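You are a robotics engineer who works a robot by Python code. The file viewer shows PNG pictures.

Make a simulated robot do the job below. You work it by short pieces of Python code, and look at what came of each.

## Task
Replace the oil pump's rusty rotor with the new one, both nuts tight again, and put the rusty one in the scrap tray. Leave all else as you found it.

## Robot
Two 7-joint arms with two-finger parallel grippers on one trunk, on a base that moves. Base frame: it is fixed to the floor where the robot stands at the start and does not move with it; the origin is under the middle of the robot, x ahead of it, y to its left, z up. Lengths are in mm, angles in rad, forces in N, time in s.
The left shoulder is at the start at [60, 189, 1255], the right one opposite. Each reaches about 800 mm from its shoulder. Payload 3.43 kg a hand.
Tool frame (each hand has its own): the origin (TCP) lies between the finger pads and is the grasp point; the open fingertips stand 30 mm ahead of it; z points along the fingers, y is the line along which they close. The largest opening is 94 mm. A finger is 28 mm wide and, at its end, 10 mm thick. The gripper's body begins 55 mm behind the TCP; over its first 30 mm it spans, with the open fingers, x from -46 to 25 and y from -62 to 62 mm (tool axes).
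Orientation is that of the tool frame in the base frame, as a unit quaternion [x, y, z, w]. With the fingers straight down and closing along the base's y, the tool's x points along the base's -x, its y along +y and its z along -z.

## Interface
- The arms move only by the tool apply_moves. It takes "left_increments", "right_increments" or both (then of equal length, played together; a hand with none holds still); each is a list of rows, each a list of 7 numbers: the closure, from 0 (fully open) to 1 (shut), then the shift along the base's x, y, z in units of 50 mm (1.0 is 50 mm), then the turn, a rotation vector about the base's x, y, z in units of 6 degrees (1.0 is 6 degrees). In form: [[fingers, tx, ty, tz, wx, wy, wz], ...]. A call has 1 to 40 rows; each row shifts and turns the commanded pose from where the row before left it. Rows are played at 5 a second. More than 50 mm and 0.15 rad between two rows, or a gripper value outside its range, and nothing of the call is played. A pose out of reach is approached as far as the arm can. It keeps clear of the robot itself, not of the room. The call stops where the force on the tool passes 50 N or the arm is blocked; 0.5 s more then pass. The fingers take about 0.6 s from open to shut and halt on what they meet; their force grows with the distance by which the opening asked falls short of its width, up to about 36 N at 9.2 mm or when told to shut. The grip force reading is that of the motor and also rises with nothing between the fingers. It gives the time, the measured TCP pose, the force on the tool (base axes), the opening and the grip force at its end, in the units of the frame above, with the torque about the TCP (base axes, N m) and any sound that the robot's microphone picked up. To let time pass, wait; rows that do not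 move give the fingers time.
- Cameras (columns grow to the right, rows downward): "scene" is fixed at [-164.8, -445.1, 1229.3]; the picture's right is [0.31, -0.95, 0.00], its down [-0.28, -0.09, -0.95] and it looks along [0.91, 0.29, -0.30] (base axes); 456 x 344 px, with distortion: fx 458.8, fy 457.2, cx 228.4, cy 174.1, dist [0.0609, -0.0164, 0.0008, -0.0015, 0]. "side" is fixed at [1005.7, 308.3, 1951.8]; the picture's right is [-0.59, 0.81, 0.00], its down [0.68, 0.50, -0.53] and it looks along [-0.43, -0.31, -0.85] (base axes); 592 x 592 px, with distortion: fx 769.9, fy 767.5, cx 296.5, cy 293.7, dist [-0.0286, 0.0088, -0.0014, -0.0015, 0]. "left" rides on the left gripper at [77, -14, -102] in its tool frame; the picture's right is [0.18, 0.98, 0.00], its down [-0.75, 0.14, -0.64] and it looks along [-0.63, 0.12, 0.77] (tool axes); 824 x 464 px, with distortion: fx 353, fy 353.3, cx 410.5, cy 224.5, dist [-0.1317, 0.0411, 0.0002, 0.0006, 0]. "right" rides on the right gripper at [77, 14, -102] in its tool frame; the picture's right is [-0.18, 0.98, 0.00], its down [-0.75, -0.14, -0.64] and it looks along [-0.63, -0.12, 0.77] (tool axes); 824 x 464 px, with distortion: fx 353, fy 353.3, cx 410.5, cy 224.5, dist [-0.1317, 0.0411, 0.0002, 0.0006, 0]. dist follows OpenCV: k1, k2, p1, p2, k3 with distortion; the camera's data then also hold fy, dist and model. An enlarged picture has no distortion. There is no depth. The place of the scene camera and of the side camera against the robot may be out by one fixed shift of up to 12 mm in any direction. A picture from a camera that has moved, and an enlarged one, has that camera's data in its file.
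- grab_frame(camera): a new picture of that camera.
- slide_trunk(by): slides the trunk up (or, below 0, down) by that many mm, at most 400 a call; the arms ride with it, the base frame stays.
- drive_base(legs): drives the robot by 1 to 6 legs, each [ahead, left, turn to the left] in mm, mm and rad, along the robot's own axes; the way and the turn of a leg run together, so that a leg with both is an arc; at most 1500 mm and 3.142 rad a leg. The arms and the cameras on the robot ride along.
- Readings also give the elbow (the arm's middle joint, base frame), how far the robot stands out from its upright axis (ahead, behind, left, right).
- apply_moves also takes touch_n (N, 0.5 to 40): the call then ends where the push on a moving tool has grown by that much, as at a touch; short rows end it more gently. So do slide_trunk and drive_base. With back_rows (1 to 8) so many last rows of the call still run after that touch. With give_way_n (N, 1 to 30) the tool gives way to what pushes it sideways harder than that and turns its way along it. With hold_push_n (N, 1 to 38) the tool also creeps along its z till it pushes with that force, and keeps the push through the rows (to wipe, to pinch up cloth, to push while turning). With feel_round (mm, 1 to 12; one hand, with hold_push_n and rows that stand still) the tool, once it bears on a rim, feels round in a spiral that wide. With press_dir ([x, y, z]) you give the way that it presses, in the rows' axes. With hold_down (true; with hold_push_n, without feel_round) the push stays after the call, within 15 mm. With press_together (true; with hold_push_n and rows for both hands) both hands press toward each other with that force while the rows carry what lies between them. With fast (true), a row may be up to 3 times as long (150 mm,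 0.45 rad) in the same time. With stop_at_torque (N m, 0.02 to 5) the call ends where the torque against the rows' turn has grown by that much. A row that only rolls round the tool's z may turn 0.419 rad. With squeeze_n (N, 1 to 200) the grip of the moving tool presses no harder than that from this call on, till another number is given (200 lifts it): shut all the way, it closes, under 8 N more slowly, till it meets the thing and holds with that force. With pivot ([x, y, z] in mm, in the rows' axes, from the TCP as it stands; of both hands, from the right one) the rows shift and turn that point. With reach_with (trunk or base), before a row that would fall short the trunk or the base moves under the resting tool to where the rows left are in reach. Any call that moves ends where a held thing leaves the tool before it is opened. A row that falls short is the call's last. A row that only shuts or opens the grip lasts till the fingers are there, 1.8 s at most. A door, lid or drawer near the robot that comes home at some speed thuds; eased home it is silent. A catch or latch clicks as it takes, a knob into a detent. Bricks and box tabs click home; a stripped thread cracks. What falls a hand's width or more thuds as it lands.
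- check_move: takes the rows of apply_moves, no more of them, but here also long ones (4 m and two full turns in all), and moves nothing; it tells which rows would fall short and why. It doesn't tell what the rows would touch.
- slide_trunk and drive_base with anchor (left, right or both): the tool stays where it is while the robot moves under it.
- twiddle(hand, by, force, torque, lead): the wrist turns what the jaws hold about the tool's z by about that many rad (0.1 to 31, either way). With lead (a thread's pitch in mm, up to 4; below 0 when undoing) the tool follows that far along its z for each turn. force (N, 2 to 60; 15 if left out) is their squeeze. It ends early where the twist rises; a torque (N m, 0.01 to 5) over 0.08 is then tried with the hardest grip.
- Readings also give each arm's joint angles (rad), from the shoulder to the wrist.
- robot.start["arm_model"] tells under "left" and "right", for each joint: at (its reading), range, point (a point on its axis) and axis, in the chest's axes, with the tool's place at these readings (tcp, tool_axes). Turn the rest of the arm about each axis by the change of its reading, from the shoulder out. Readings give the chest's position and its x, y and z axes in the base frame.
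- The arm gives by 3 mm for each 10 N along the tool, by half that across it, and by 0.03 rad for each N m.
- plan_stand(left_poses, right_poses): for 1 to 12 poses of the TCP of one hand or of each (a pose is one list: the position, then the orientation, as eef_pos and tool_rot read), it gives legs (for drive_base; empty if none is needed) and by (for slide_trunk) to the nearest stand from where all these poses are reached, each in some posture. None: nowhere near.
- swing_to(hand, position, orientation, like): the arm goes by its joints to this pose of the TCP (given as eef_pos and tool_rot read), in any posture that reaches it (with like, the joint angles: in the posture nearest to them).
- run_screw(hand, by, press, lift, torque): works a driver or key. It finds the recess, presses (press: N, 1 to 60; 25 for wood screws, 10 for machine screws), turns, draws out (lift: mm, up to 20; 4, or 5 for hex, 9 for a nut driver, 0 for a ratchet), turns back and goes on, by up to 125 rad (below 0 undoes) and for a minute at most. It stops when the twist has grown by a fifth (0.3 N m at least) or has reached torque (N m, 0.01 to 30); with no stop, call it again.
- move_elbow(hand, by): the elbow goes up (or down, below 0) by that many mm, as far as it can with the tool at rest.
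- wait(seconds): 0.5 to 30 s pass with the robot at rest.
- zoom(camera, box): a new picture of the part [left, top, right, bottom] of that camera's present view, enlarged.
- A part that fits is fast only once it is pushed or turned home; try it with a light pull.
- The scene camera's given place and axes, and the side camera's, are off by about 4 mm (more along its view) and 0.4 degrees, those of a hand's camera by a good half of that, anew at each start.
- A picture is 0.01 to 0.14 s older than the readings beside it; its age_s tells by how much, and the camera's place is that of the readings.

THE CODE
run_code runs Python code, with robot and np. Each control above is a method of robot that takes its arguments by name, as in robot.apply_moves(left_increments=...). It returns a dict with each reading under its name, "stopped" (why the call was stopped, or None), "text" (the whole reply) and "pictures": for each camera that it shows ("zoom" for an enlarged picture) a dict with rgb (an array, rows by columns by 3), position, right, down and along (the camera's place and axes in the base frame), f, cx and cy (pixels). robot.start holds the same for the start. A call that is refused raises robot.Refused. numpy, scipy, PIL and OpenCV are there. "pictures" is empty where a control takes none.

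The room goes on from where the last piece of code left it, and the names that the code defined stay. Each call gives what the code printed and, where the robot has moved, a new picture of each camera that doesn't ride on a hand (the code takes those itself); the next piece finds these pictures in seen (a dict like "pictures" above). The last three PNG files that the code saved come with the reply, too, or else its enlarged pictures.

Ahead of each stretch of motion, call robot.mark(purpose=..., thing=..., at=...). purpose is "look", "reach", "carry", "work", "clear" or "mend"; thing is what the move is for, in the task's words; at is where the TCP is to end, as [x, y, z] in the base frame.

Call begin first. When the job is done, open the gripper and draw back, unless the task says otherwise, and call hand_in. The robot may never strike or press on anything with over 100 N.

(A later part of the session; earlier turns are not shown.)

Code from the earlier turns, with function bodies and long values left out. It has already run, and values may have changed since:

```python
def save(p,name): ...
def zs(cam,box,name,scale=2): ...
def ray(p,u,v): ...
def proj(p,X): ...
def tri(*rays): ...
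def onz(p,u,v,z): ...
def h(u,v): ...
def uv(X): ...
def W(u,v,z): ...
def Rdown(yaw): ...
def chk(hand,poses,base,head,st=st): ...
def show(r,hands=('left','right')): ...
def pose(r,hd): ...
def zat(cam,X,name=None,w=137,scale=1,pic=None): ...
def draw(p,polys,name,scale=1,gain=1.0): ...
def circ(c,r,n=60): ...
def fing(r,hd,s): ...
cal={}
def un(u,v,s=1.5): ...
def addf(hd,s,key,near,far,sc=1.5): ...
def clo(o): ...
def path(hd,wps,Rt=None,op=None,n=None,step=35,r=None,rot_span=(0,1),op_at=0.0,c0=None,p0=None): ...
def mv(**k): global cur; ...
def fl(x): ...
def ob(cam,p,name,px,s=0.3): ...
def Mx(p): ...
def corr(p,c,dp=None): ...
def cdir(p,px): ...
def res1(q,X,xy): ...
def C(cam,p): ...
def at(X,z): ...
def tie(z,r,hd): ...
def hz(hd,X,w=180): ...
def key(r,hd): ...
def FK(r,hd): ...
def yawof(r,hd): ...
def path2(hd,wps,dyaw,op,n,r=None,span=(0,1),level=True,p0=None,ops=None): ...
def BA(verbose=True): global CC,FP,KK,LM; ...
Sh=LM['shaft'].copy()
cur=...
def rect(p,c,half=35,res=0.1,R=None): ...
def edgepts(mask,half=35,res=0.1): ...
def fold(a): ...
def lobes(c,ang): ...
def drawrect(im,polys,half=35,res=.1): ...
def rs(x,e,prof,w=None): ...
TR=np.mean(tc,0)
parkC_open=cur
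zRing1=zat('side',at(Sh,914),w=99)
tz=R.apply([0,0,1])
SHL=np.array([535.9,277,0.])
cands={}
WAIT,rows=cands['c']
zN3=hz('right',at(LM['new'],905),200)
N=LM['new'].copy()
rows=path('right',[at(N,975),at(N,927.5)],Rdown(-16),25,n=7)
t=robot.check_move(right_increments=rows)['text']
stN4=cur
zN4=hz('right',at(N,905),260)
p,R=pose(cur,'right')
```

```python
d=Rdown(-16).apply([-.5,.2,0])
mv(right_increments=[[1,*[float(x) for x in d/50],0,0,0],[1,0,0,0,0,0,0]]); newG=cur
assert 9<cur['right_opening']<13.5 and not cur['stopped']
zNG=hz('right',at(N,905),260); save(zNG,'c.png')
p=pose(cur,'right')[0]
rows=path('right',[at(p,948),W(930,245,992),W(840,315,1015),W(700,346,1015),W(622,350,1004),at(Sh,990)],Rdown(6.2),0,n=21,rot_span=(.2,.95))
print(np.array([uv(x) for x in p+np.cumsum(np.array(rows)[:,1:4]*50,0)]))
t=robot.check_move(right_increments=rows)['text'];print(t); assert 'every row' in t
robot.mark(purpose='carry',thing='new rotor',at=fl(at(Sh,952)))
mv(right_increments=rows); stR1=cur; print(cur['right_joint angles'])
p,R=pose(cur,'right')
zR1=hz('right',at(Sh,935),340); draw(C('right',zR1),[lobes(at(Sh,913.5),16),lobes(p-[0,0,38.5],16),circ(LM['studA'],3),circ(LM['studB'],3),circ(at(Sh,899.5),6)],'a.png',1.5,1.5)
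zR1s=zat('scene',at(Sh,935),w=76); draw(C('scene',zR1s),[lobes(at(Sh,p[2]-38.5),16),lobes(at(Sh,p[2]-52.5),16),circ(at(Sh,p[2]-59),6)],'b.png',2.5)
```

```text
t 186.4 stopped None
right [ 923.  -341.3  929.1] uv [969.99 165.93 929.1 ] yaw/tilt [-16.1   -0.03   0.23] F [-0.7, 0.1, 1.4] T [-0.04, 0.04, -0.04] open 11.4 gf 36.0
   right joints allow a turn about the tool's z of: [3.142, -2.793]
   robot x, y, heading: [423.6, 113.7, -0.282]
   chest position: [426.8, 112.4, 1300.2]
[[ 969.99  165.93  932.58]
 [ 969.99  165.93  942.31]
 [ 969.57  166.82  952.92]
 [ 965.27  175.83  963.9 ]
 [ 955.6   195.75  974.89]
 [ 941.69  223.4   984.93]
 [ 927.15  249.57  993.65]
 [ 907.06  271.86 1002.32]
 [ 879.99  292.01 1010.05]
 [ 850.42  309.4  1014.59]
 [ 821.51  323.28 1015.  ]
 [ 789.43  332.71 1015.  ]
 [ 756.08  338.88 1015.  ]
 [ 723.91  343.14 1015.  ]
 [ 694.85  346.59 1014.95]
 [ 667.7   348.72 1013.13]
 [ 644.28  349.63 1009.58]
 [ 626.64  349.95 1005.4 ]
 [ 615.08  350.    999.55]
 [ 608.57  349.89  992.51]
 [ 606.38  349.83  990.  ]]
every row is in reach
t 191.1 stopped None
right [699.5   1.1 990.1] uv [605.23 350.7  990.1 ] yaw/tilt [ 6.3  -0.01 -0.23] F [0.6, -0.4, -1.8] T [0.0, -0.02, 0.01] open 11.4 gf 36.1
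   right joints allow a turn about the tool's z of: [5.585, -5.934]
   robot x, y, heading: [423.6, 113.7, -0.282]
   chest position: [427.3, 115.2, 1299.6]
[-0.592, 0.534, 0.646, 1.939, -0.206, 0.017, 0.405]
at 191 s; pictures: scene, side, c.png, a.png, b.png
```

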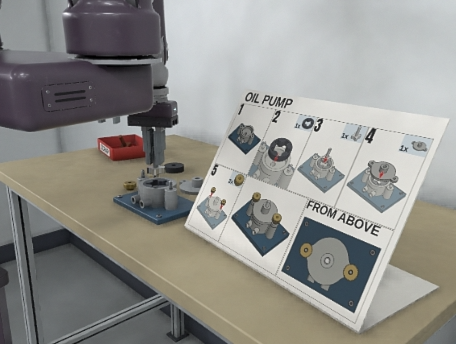

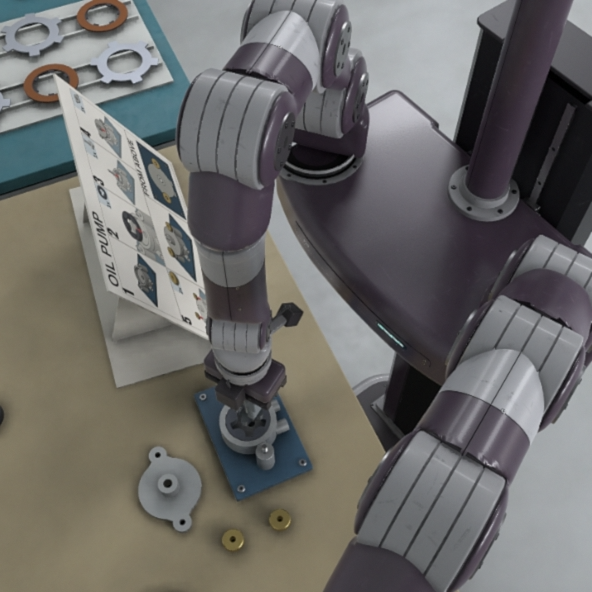

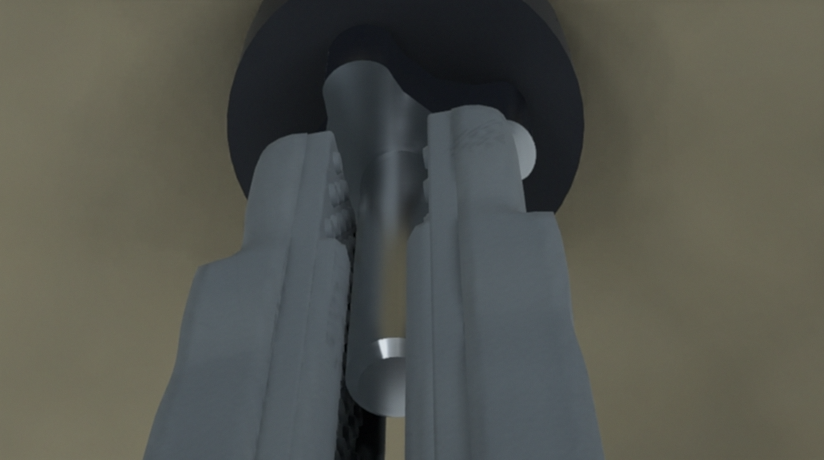

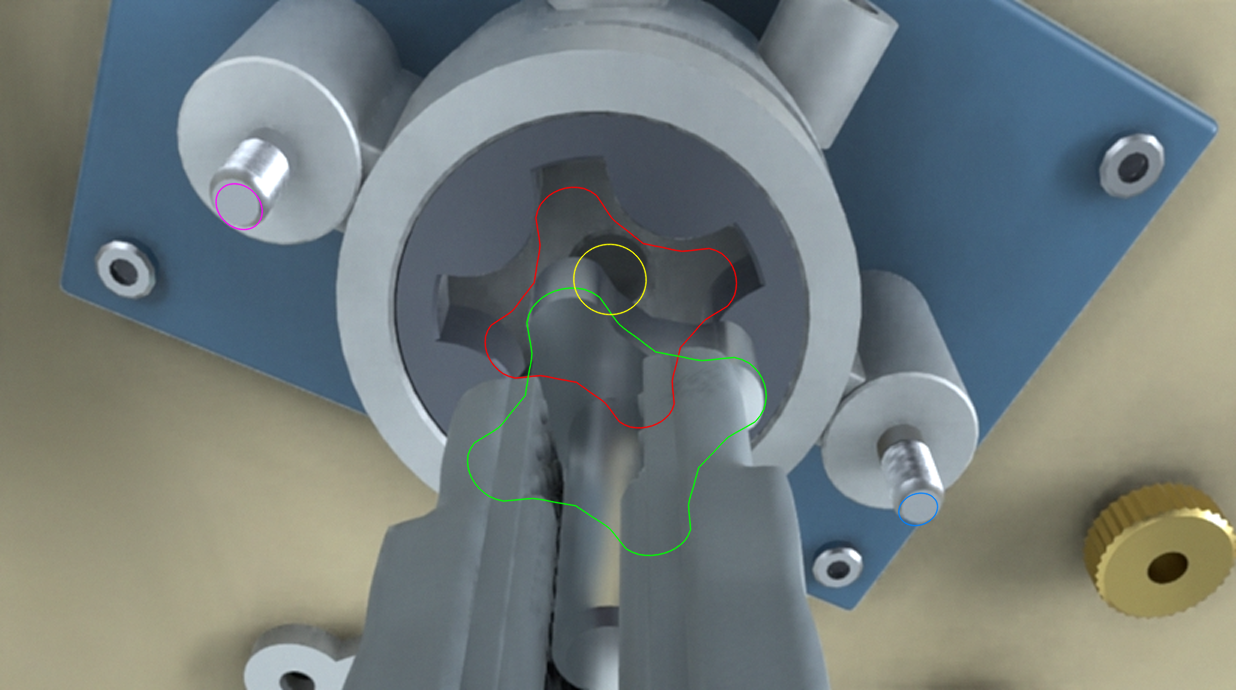

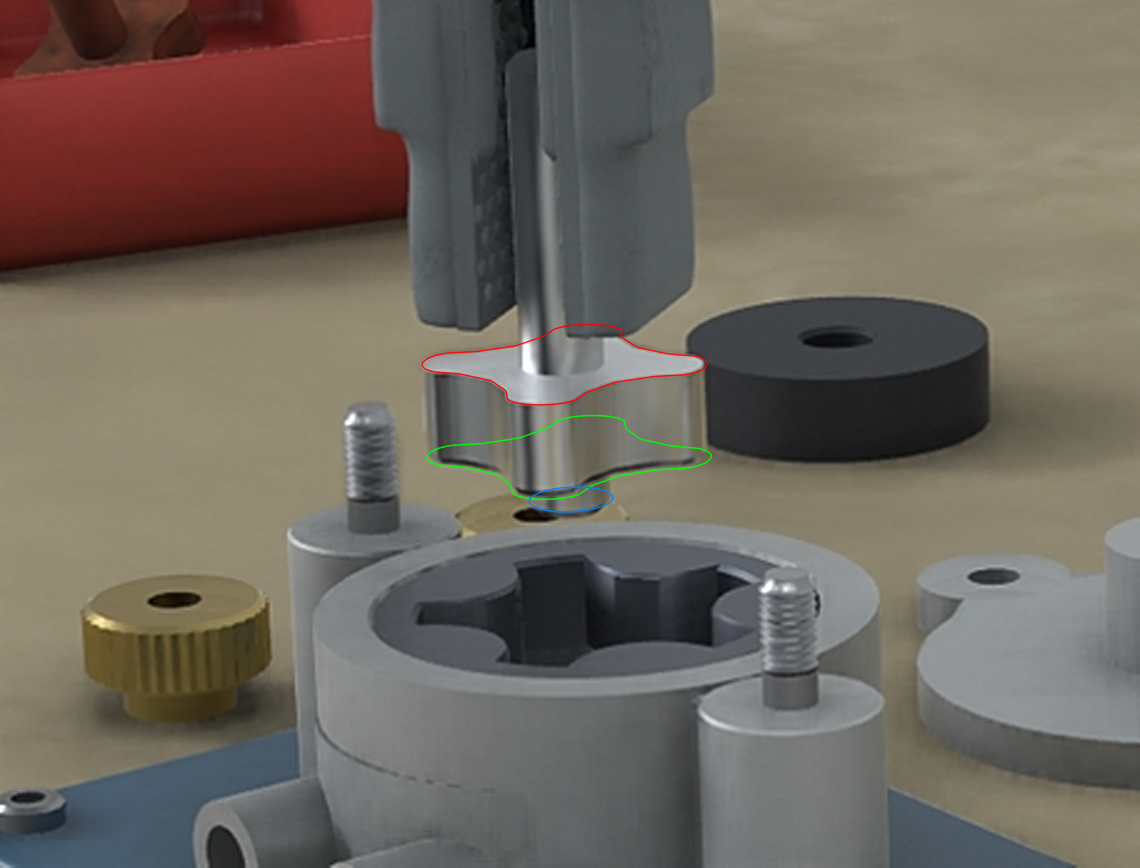

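```python
for n,px in [('studB',(239,204)),('studA',(918,508.5)),('s3',(124,271.5)),('s4',(837,569)),('s1',(1133,167))]:
    print(n,proj(C('right',zR1),LM[n])*1.5); ob('right',zR1,n,un(*px),.3)
ob('right',zN4,'new',un(607,578),.3);ob('right',zN3,'new',un(624,494),.2)
cal['right',1,25]=cal['right',-1,25]=(zN4,stN4); addf('right',-1,25,(431,208),None); addf('right',1,25,(731,158),None)
ob('side',zRing1,'studB',un(430,131.5,2),.2);ob('side',zRing1,'studA',un(767,902,2),.2);ob('scene',zR1s,'studB',un(786,573,2.5))
BA(); dK=KK[key(stR1,'right')];print(dK,pose(cur,'right')[0]+dK[:3],(LM['studA']+LM['studB'])/2)
AX=(LM['studA']+LM['studB'])/2
p=pose(cur,'right')[0]
zR1d=zat('side',at(Sh,935),w=99); draw(C('side',zR1d),[lobes(at(AX,p[2]-38.5),16),lobes(at(AX,p[2]-52.5),16),lobes(at(AX,913.5),16)],'b.png',2.2,1.4)
draw(corr(zR1,CC['right'],dK),[lobes(at(AX,913.5),16),lobes(at(AX,p[2]-38.5),16),lobes(at(AX,p[2]-52.5),16),circ(at(AX,p[2]+7),4.5)],'a.png',2,2)
```

```text
studB [238.42 206.2 ]
studA [917.4  508.79]
s3 [125.3  276.73]
s4 [836.74 572.55]
s1 [1130.61  172.1 ]
chi2 69.3 dof 129
left [ 1.09  0.97  2.28 -0.06  0.03 -0.1 ] [0.25 0.4  0.54 0.1  0.09 0.06]
right [ 1.7  -0.37 -0.08 -0.   -0.04 -0.31] [0.28 0.41 0.57 0.1  0.1  0.07]
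scene [ 1.47 -4.61 -1.18 -0.04 -0.01 -0.14] [2.29 2.61 4.22 0.15 0.13 0.19]
side [-1.51  1.35 -2.5  -0.12  0.01 -0.17] [3.08 3.33 2.76 0.17 0.15 0.11]
new [ 923.6  -340.88  934.56] [0.76 0.56 1.3 ]
nutA [726.89  46.76 939.73] [0.25 0.26 0.68]
nutB [673.33 -46.89 939.74] [0.24 0.3  0.69]
parkA [782.88 115.22 877.27] [0.43 0.48 0.9 ]
parkB [843.66  80.33 877.27] [0.5  0.48 0.9 ]
s1 [696.53  91.78 874.84] [0.33 0.39 0.77]
s2 [619.91 -44.07 874.84] [0.39 0.38 0.78]
s3 [703.22 -91.78 874.84] [0.29 0.4  0.78]
s4 [780.43  43.99 874.85] [0.32 0.3  0.77]
shaft [700.02  -0.22 959.27] [0.28 0.27 0.73]
stand [966.98  80.87 874.21] [0.83 0.47 1.09]
studA [726.93  46.74 932.62] [0.26 0.26 0.69]
studB [673.32 -46.85 932.62] [0.24 0.3  0.69]
[ 0.14 -0.09 -0.07 -0.01 -0.07  0.04] [699.64   1.01 990.03] [700.12  -0.06 932.62]
at 191 s; pictures: b.png, a.png
```

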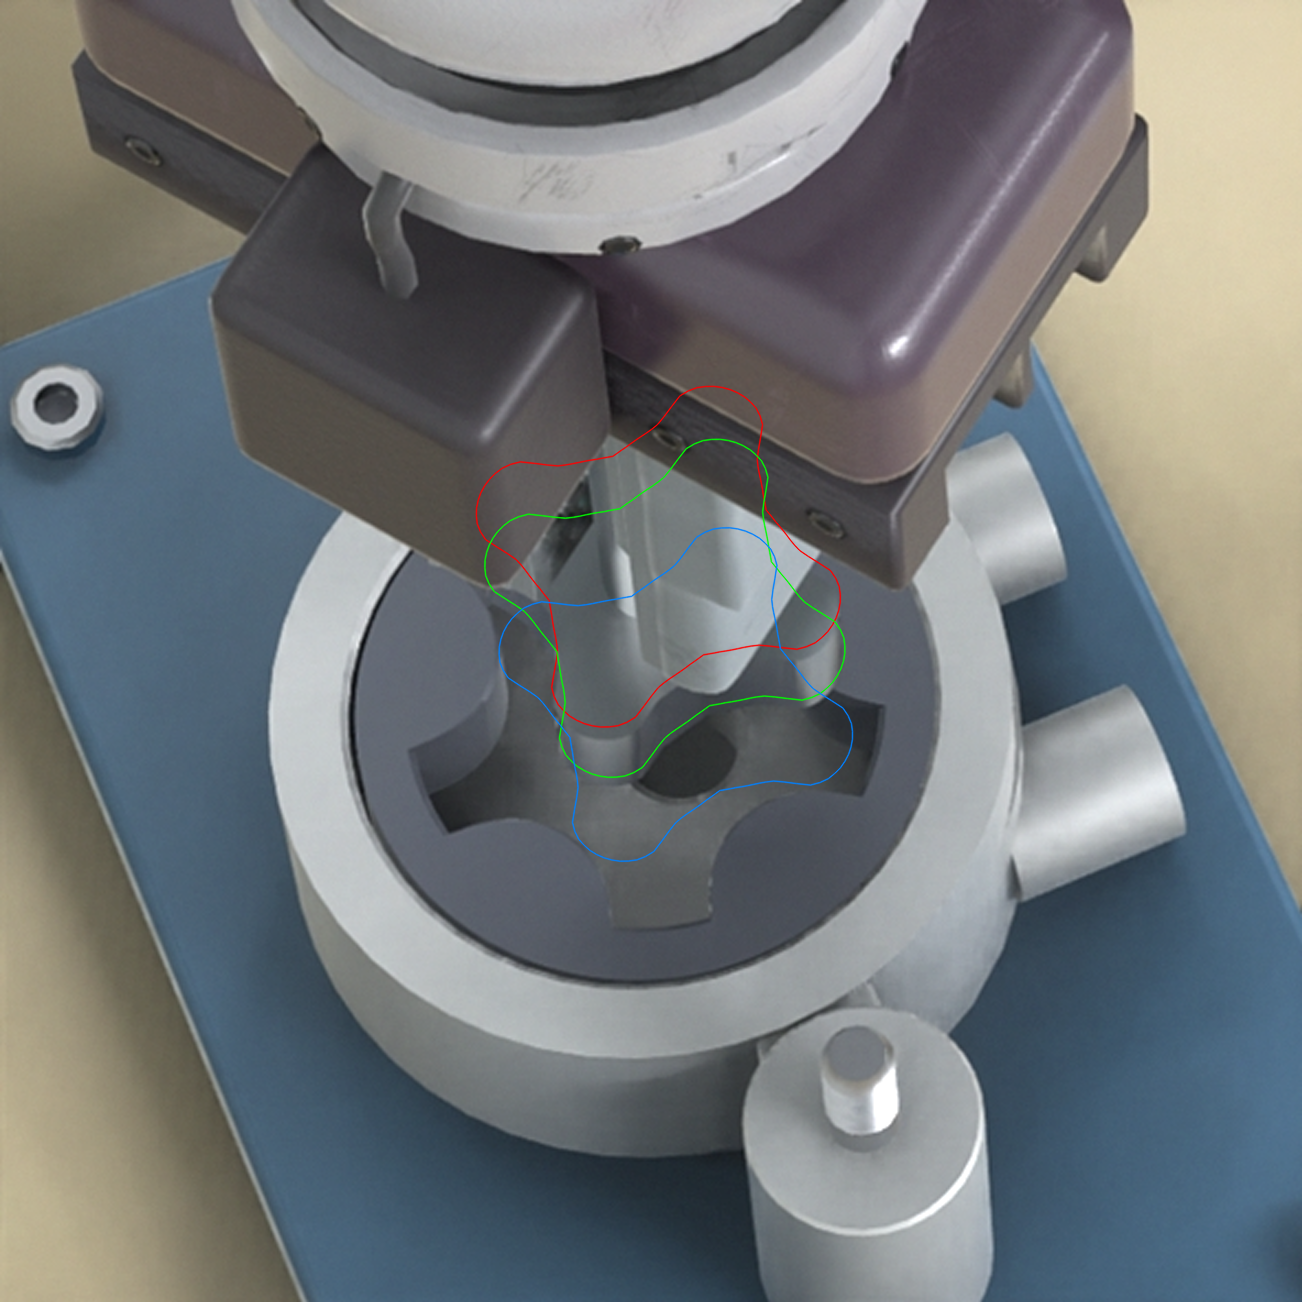

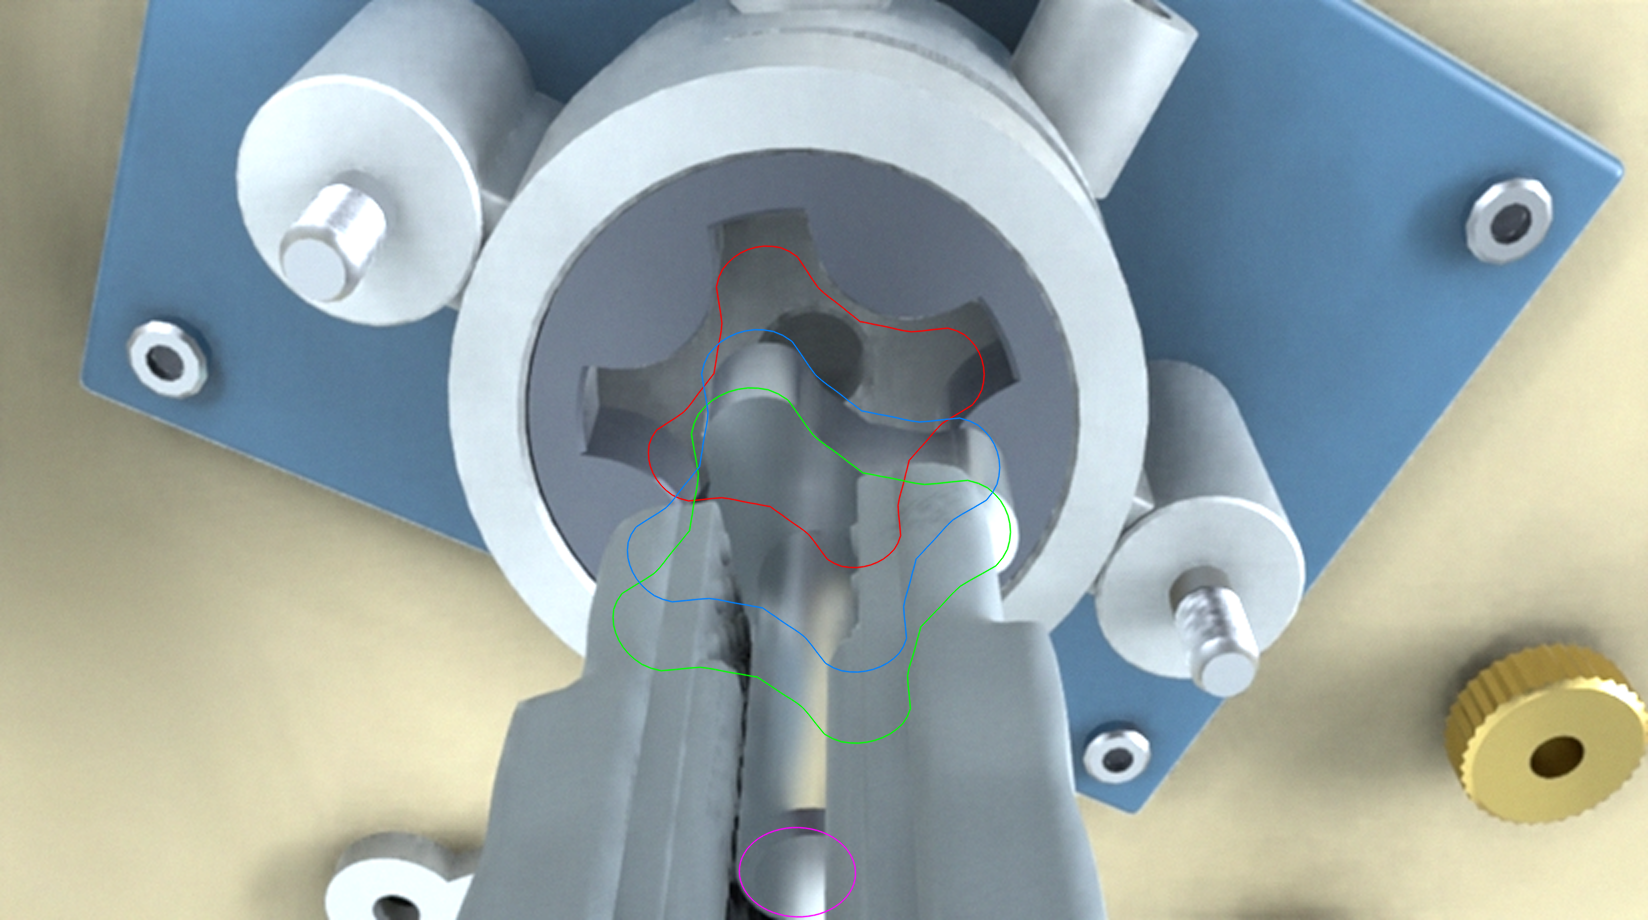

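```python
p=pose(cur,'right')[0]
mv(right_increments=path('right',[p+[-.8,-.75,-21.5]],None,0,n=4)); stR2=cur; print(cur['right_joint angles'])
p=pose(cur,'right')[0]; zq=968.5
zR2d=zat('side',at(Sh,925),w=99); draw(C('side',zR2d),[lobes(at(AX,zq-38.5),16),lobes(at(AX,zq-52.5),16)],'b.png',2.2,1.4)
zR2s=zat('scene',at(Sh,925),w=76); draw(C('scene',zR2s),[lobes(at(AX,zq-38.5),16),lobes(at(AX,zq-52.5),16)],'c.png',2.5)
zR2=hz('right',at(Sh,925),340); draw(C('right',zR2),[lobes(at(AX,zq-38.5),16),lobes(at(AX,zq-52.5),16),circ(LM['studA'],3),circ(LM['studB'],3)],'a.png',2,2)
```

```text
t 193.0 stopped None
right [700.6  -0.6 965.4] uv [607.04 349.78 965.4 ] yaw/tilt [ 6.3  -0.01 -0.23] F [0.1, -0.4, -1.9] T [0.0, 0.01, -0.04] open 11.4 gf 36.0
   right joints allow a turn about the tool's z of: [5.585, -5.934]
   robot x, y, heading: [423.6, 113.7, -0.282]
   chest position: [427.5, 115.2, 1299.6]
[-0.585, 0.517, 0.817, 1.791, -0.241, 0.016, 0.433]
at 193 s; pictures: scene, side, b.png, c.png, a.png
```

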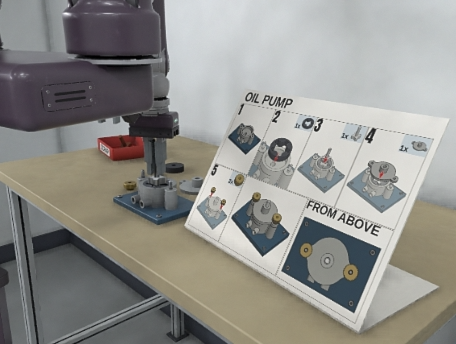

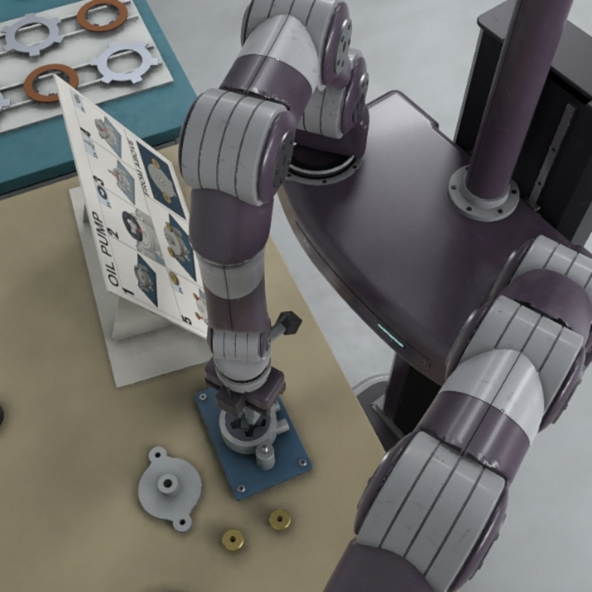

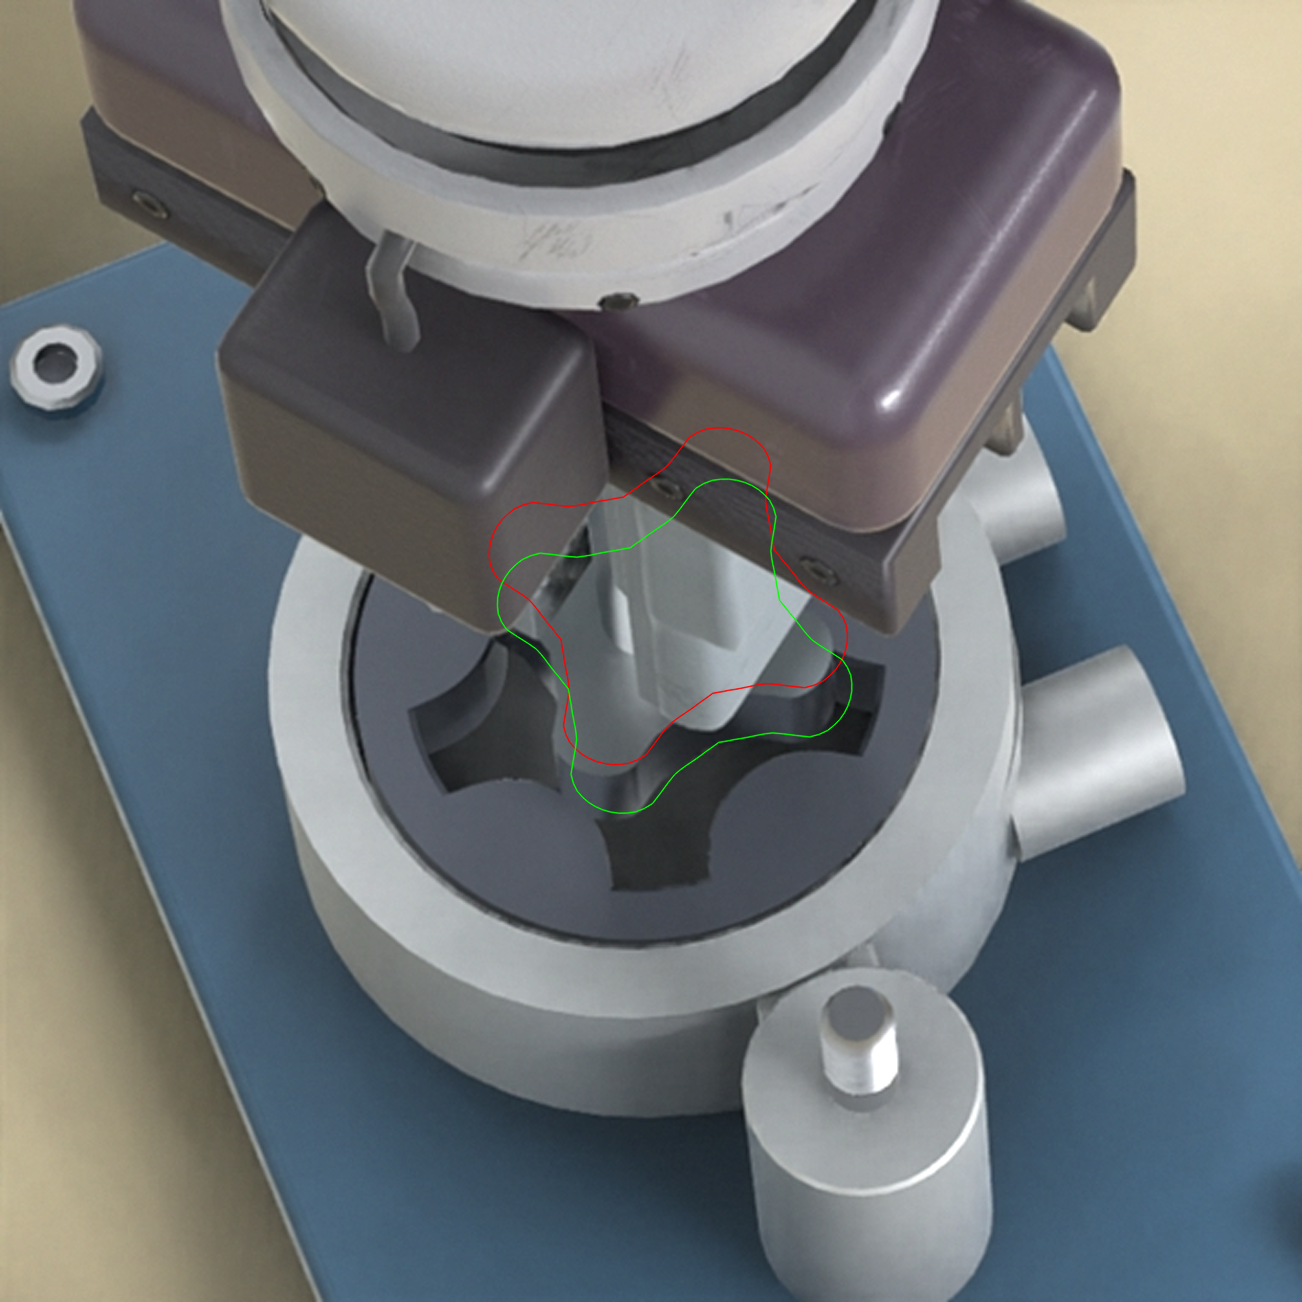

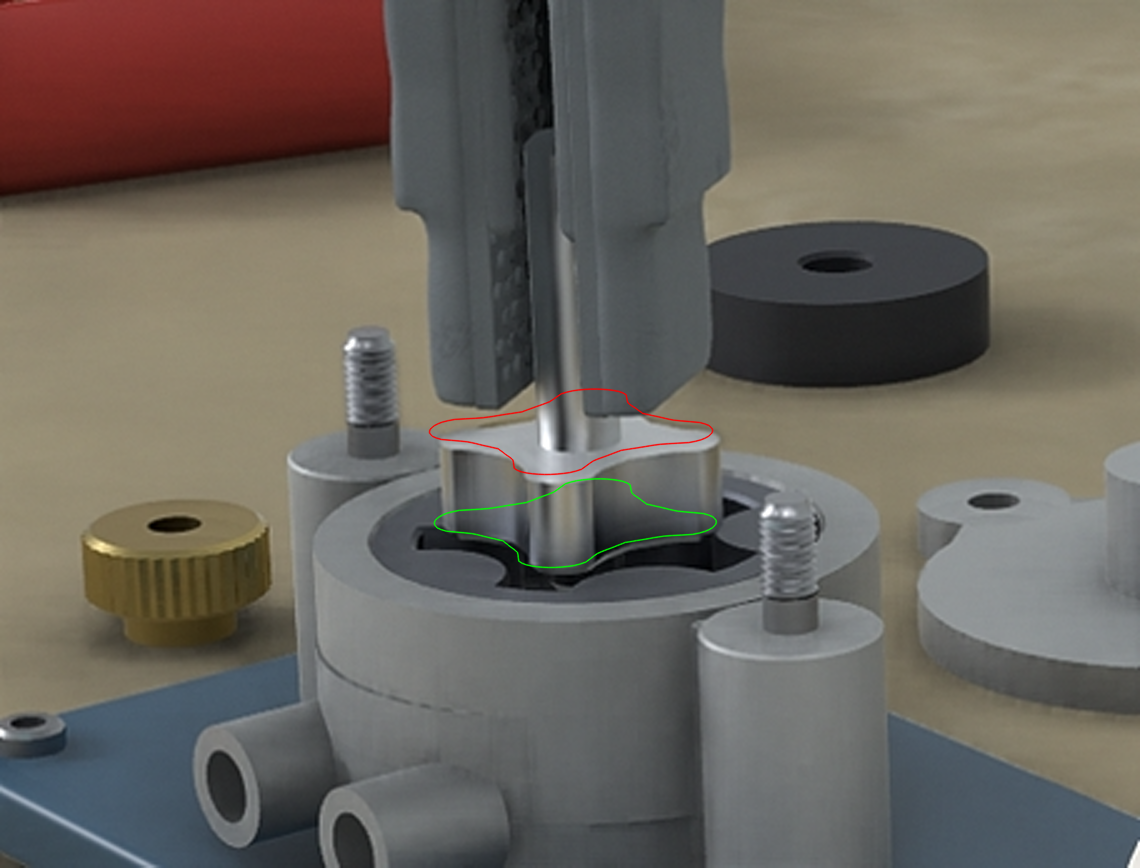

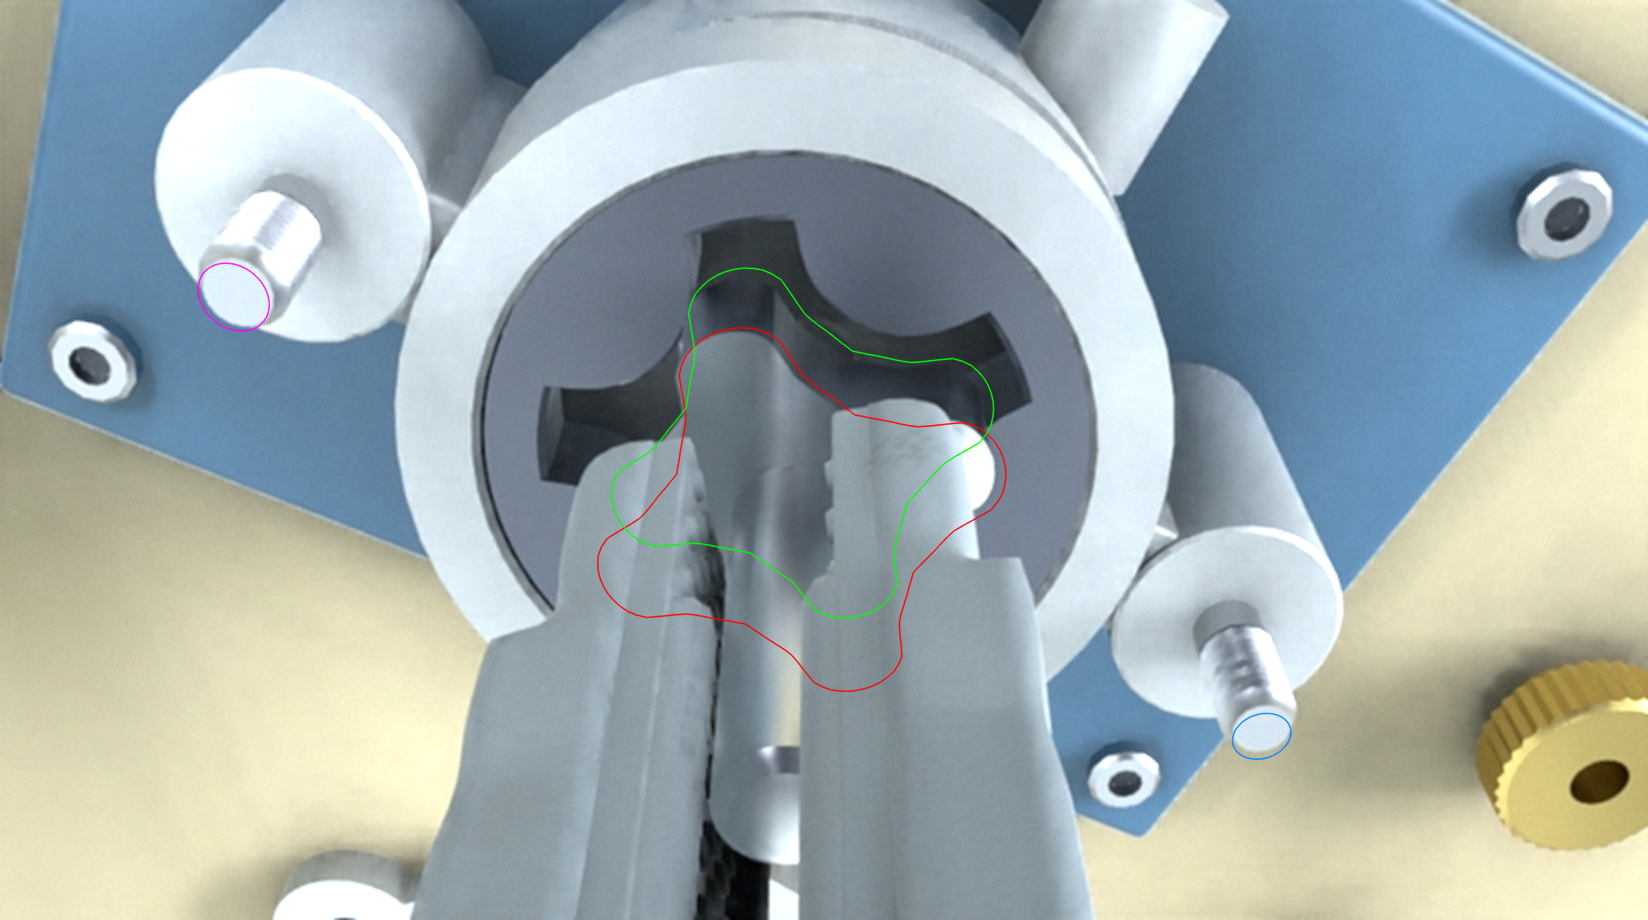

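```python
robot.mark(purpose='work',thing='new rotor',at=fl(at(AX,951)))
rows=[[1,-.85/50,1.15/50,0,0,0,0]]+[[1,0,0,-1.0/50,0,0,0]]*2+[[1,0,0,-1.6/50,0,0,0]]*11
mv(right_increments=rows,touch_n=5); stR3=cur
p=pose(cur,'right')[0]
zR3d=zat('side',at(Sh,925),w=99); draw(C('side',zR3d),[lobes(at(AX,913.5),16)],'b.png',2,1.4)
zR3s=zat('scene',at(Sh,920),w=76); draw(C('scene',zR3s),[lobes(at(AX,913.5),16),circ(LM['shaft'],4.5)],'c.png',2.5)
```

```text
t 196.3 stopped stopped in row 14 (right hand): the force on the tool changed by as much as was asked; the commanded pose now lies on the row's line, as far along as the tool got
right [699.1   1.4 952.1] uv [604.74 350.76 952.1 ] yaw/tilt [ 6.3  -0.01 -0.23] F [-0.3, -0.1, -1.1] T [0.01, 0.0, 0.0] open 11.4 gf 35.7
   right joints allow a turn about the tool's z of: [5.585, -5.934]
   robot x, y, heading: [423.6, 113.7, -0.282]
   chest position: [427.4, 115.0, 1299.5]
   stopped in row 14 (right hand): the force on the tool changed by as much as was asked; the commanded pose now lies on the row's line, as far along as the tool got
at 196 s; pictures: scene, side, b.png, c.png
```

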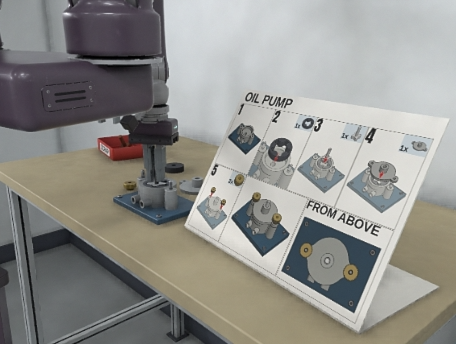

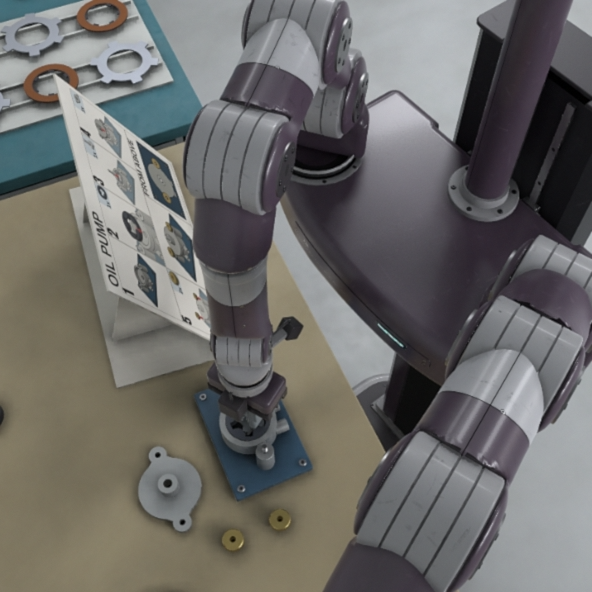

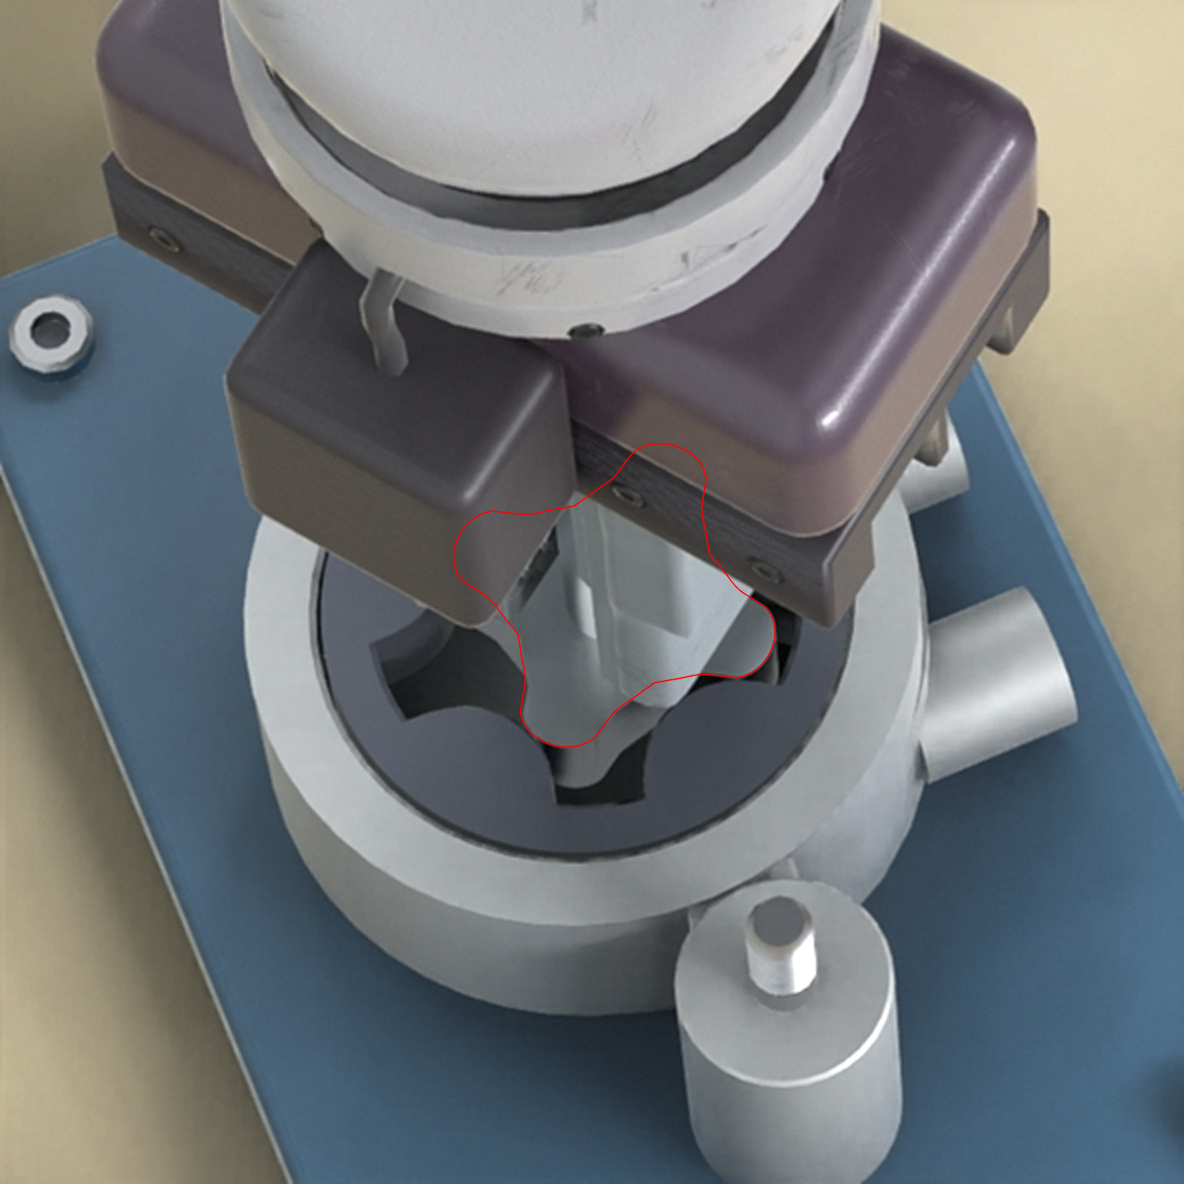

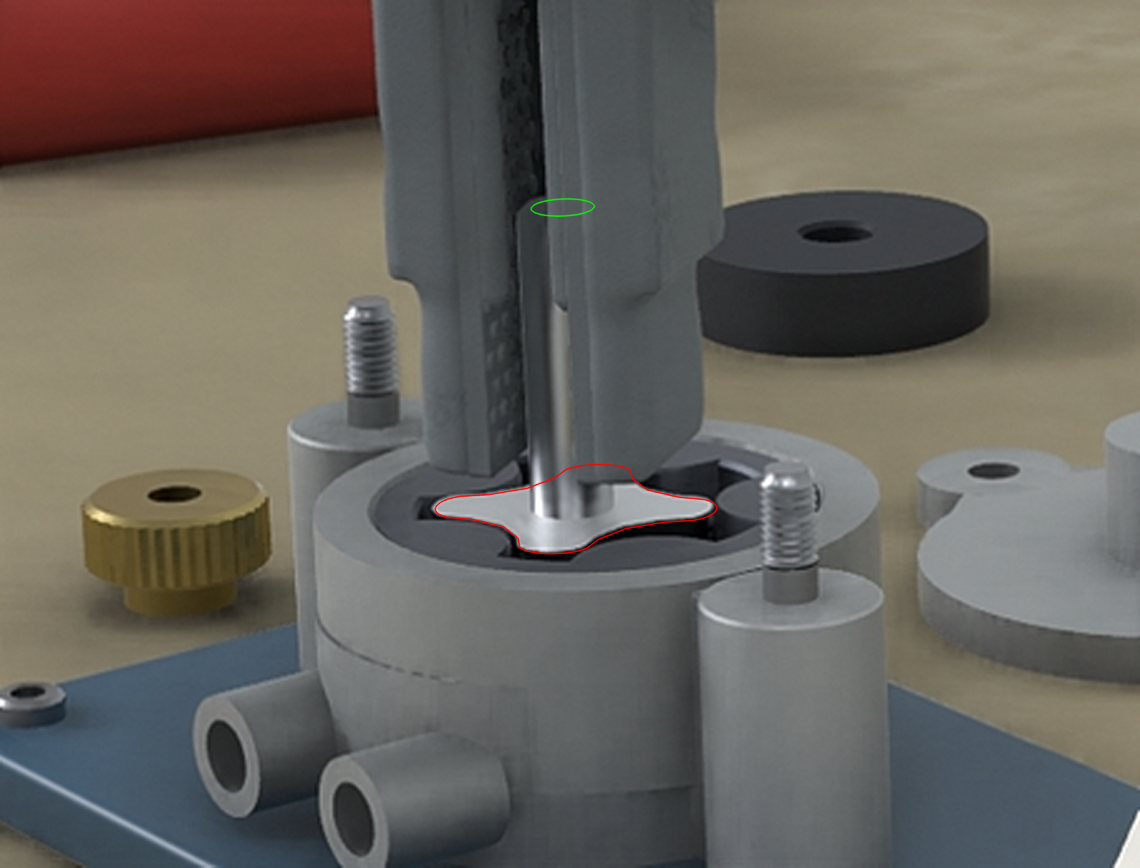

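```python
p=pose(cur,'right')[0]; RP=W(680,80,1195)
rows=[[clo(36),0,0,0,0,0,0]]+path('right',[at(p,1000),W(635,325,1095),W(668,235,1182),RP],None,36,n=17)
t=robot.check_move(right_increments=rows)['text'];print(t); assert 'every row' in t
robot.mark(purpose='clear',thing='new rotor',at=fl(RP))
mv(right_increments=rows); assert not cur['stopped']
zS1=zat('side',at(Sh,914),'b.png',w=99,scale=1.5); zS2=zat('scene',at(Sh,920),w=76); draw(C('scene',zS2),[circ(LM['shaft'],4.5)],'c.png',2.5)
pc=pose(parkC_open,'left')[0]
zCovS=zat('side',at(pc,870),w=110)
rows=path('left',[W(738,560,1000),W(747,410,975),at(pc,935)],Rdown(-30.2),37,n=17)
t=robot.check_move(left_increments=rows)['text'];print(t); assert 'every row' in t
robot.mark(purpose='reach',thing='pump cover',at=fl(pc))
mv(left_increments=rows); stC1=cur; p,R=pose(cur,'left')
zC3=hz('left',at(pc,875),340); draw(C('left',zC3),[circ(p+R.apply([0,0,p[2]-887.3]),14),circ(p+R.apply([0,0,p[2]-887.3]),6.4),circ(p+R.apply([0,54,p[2]-867.3]),4.5),circ(p+R.apply([0,-54,p[2]-867.3]),4.5)],'a.png',1.5)
```

```text
every row is in reach
t 201.0 stopped None
right [ 628.5 -271.6 1196.1] uv [ 680.1    79.04 1196.1 ] yaw/tilt [ 6.3  -0.01 -0.23] F [0.0, -0.1, 0.4] T [0.0, 0.04, -0.02] open 36.2 gf 0.2
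   right joints allow a turn about the tool's z of: [3.84, -2.094]
   robot x, y, heading: [423.6, 113.7, -0.282]
   chest position: [426.2, 113.6, 1301.7]
every row is in reach
t 205.6 stopped None
left [839.6 -41.9 933.8] uv [748.06 383.51 933.8 ] yaw/tilt [-30.27   0.08   0.14] F [0.6, 0.5, 0.5] T [0.02, 0.0, 0.01] open 37.5 gf 0.1
   left joints allow a turn about the tool's z of: [3.316, -2.618]
   robot x, y, heading: [423.6, 113.7, -0.282]
   chest position: [425.6, 111.0, 1302.8]
at 206 s; pictures: scene, side, b.png, c.png, a.png
```

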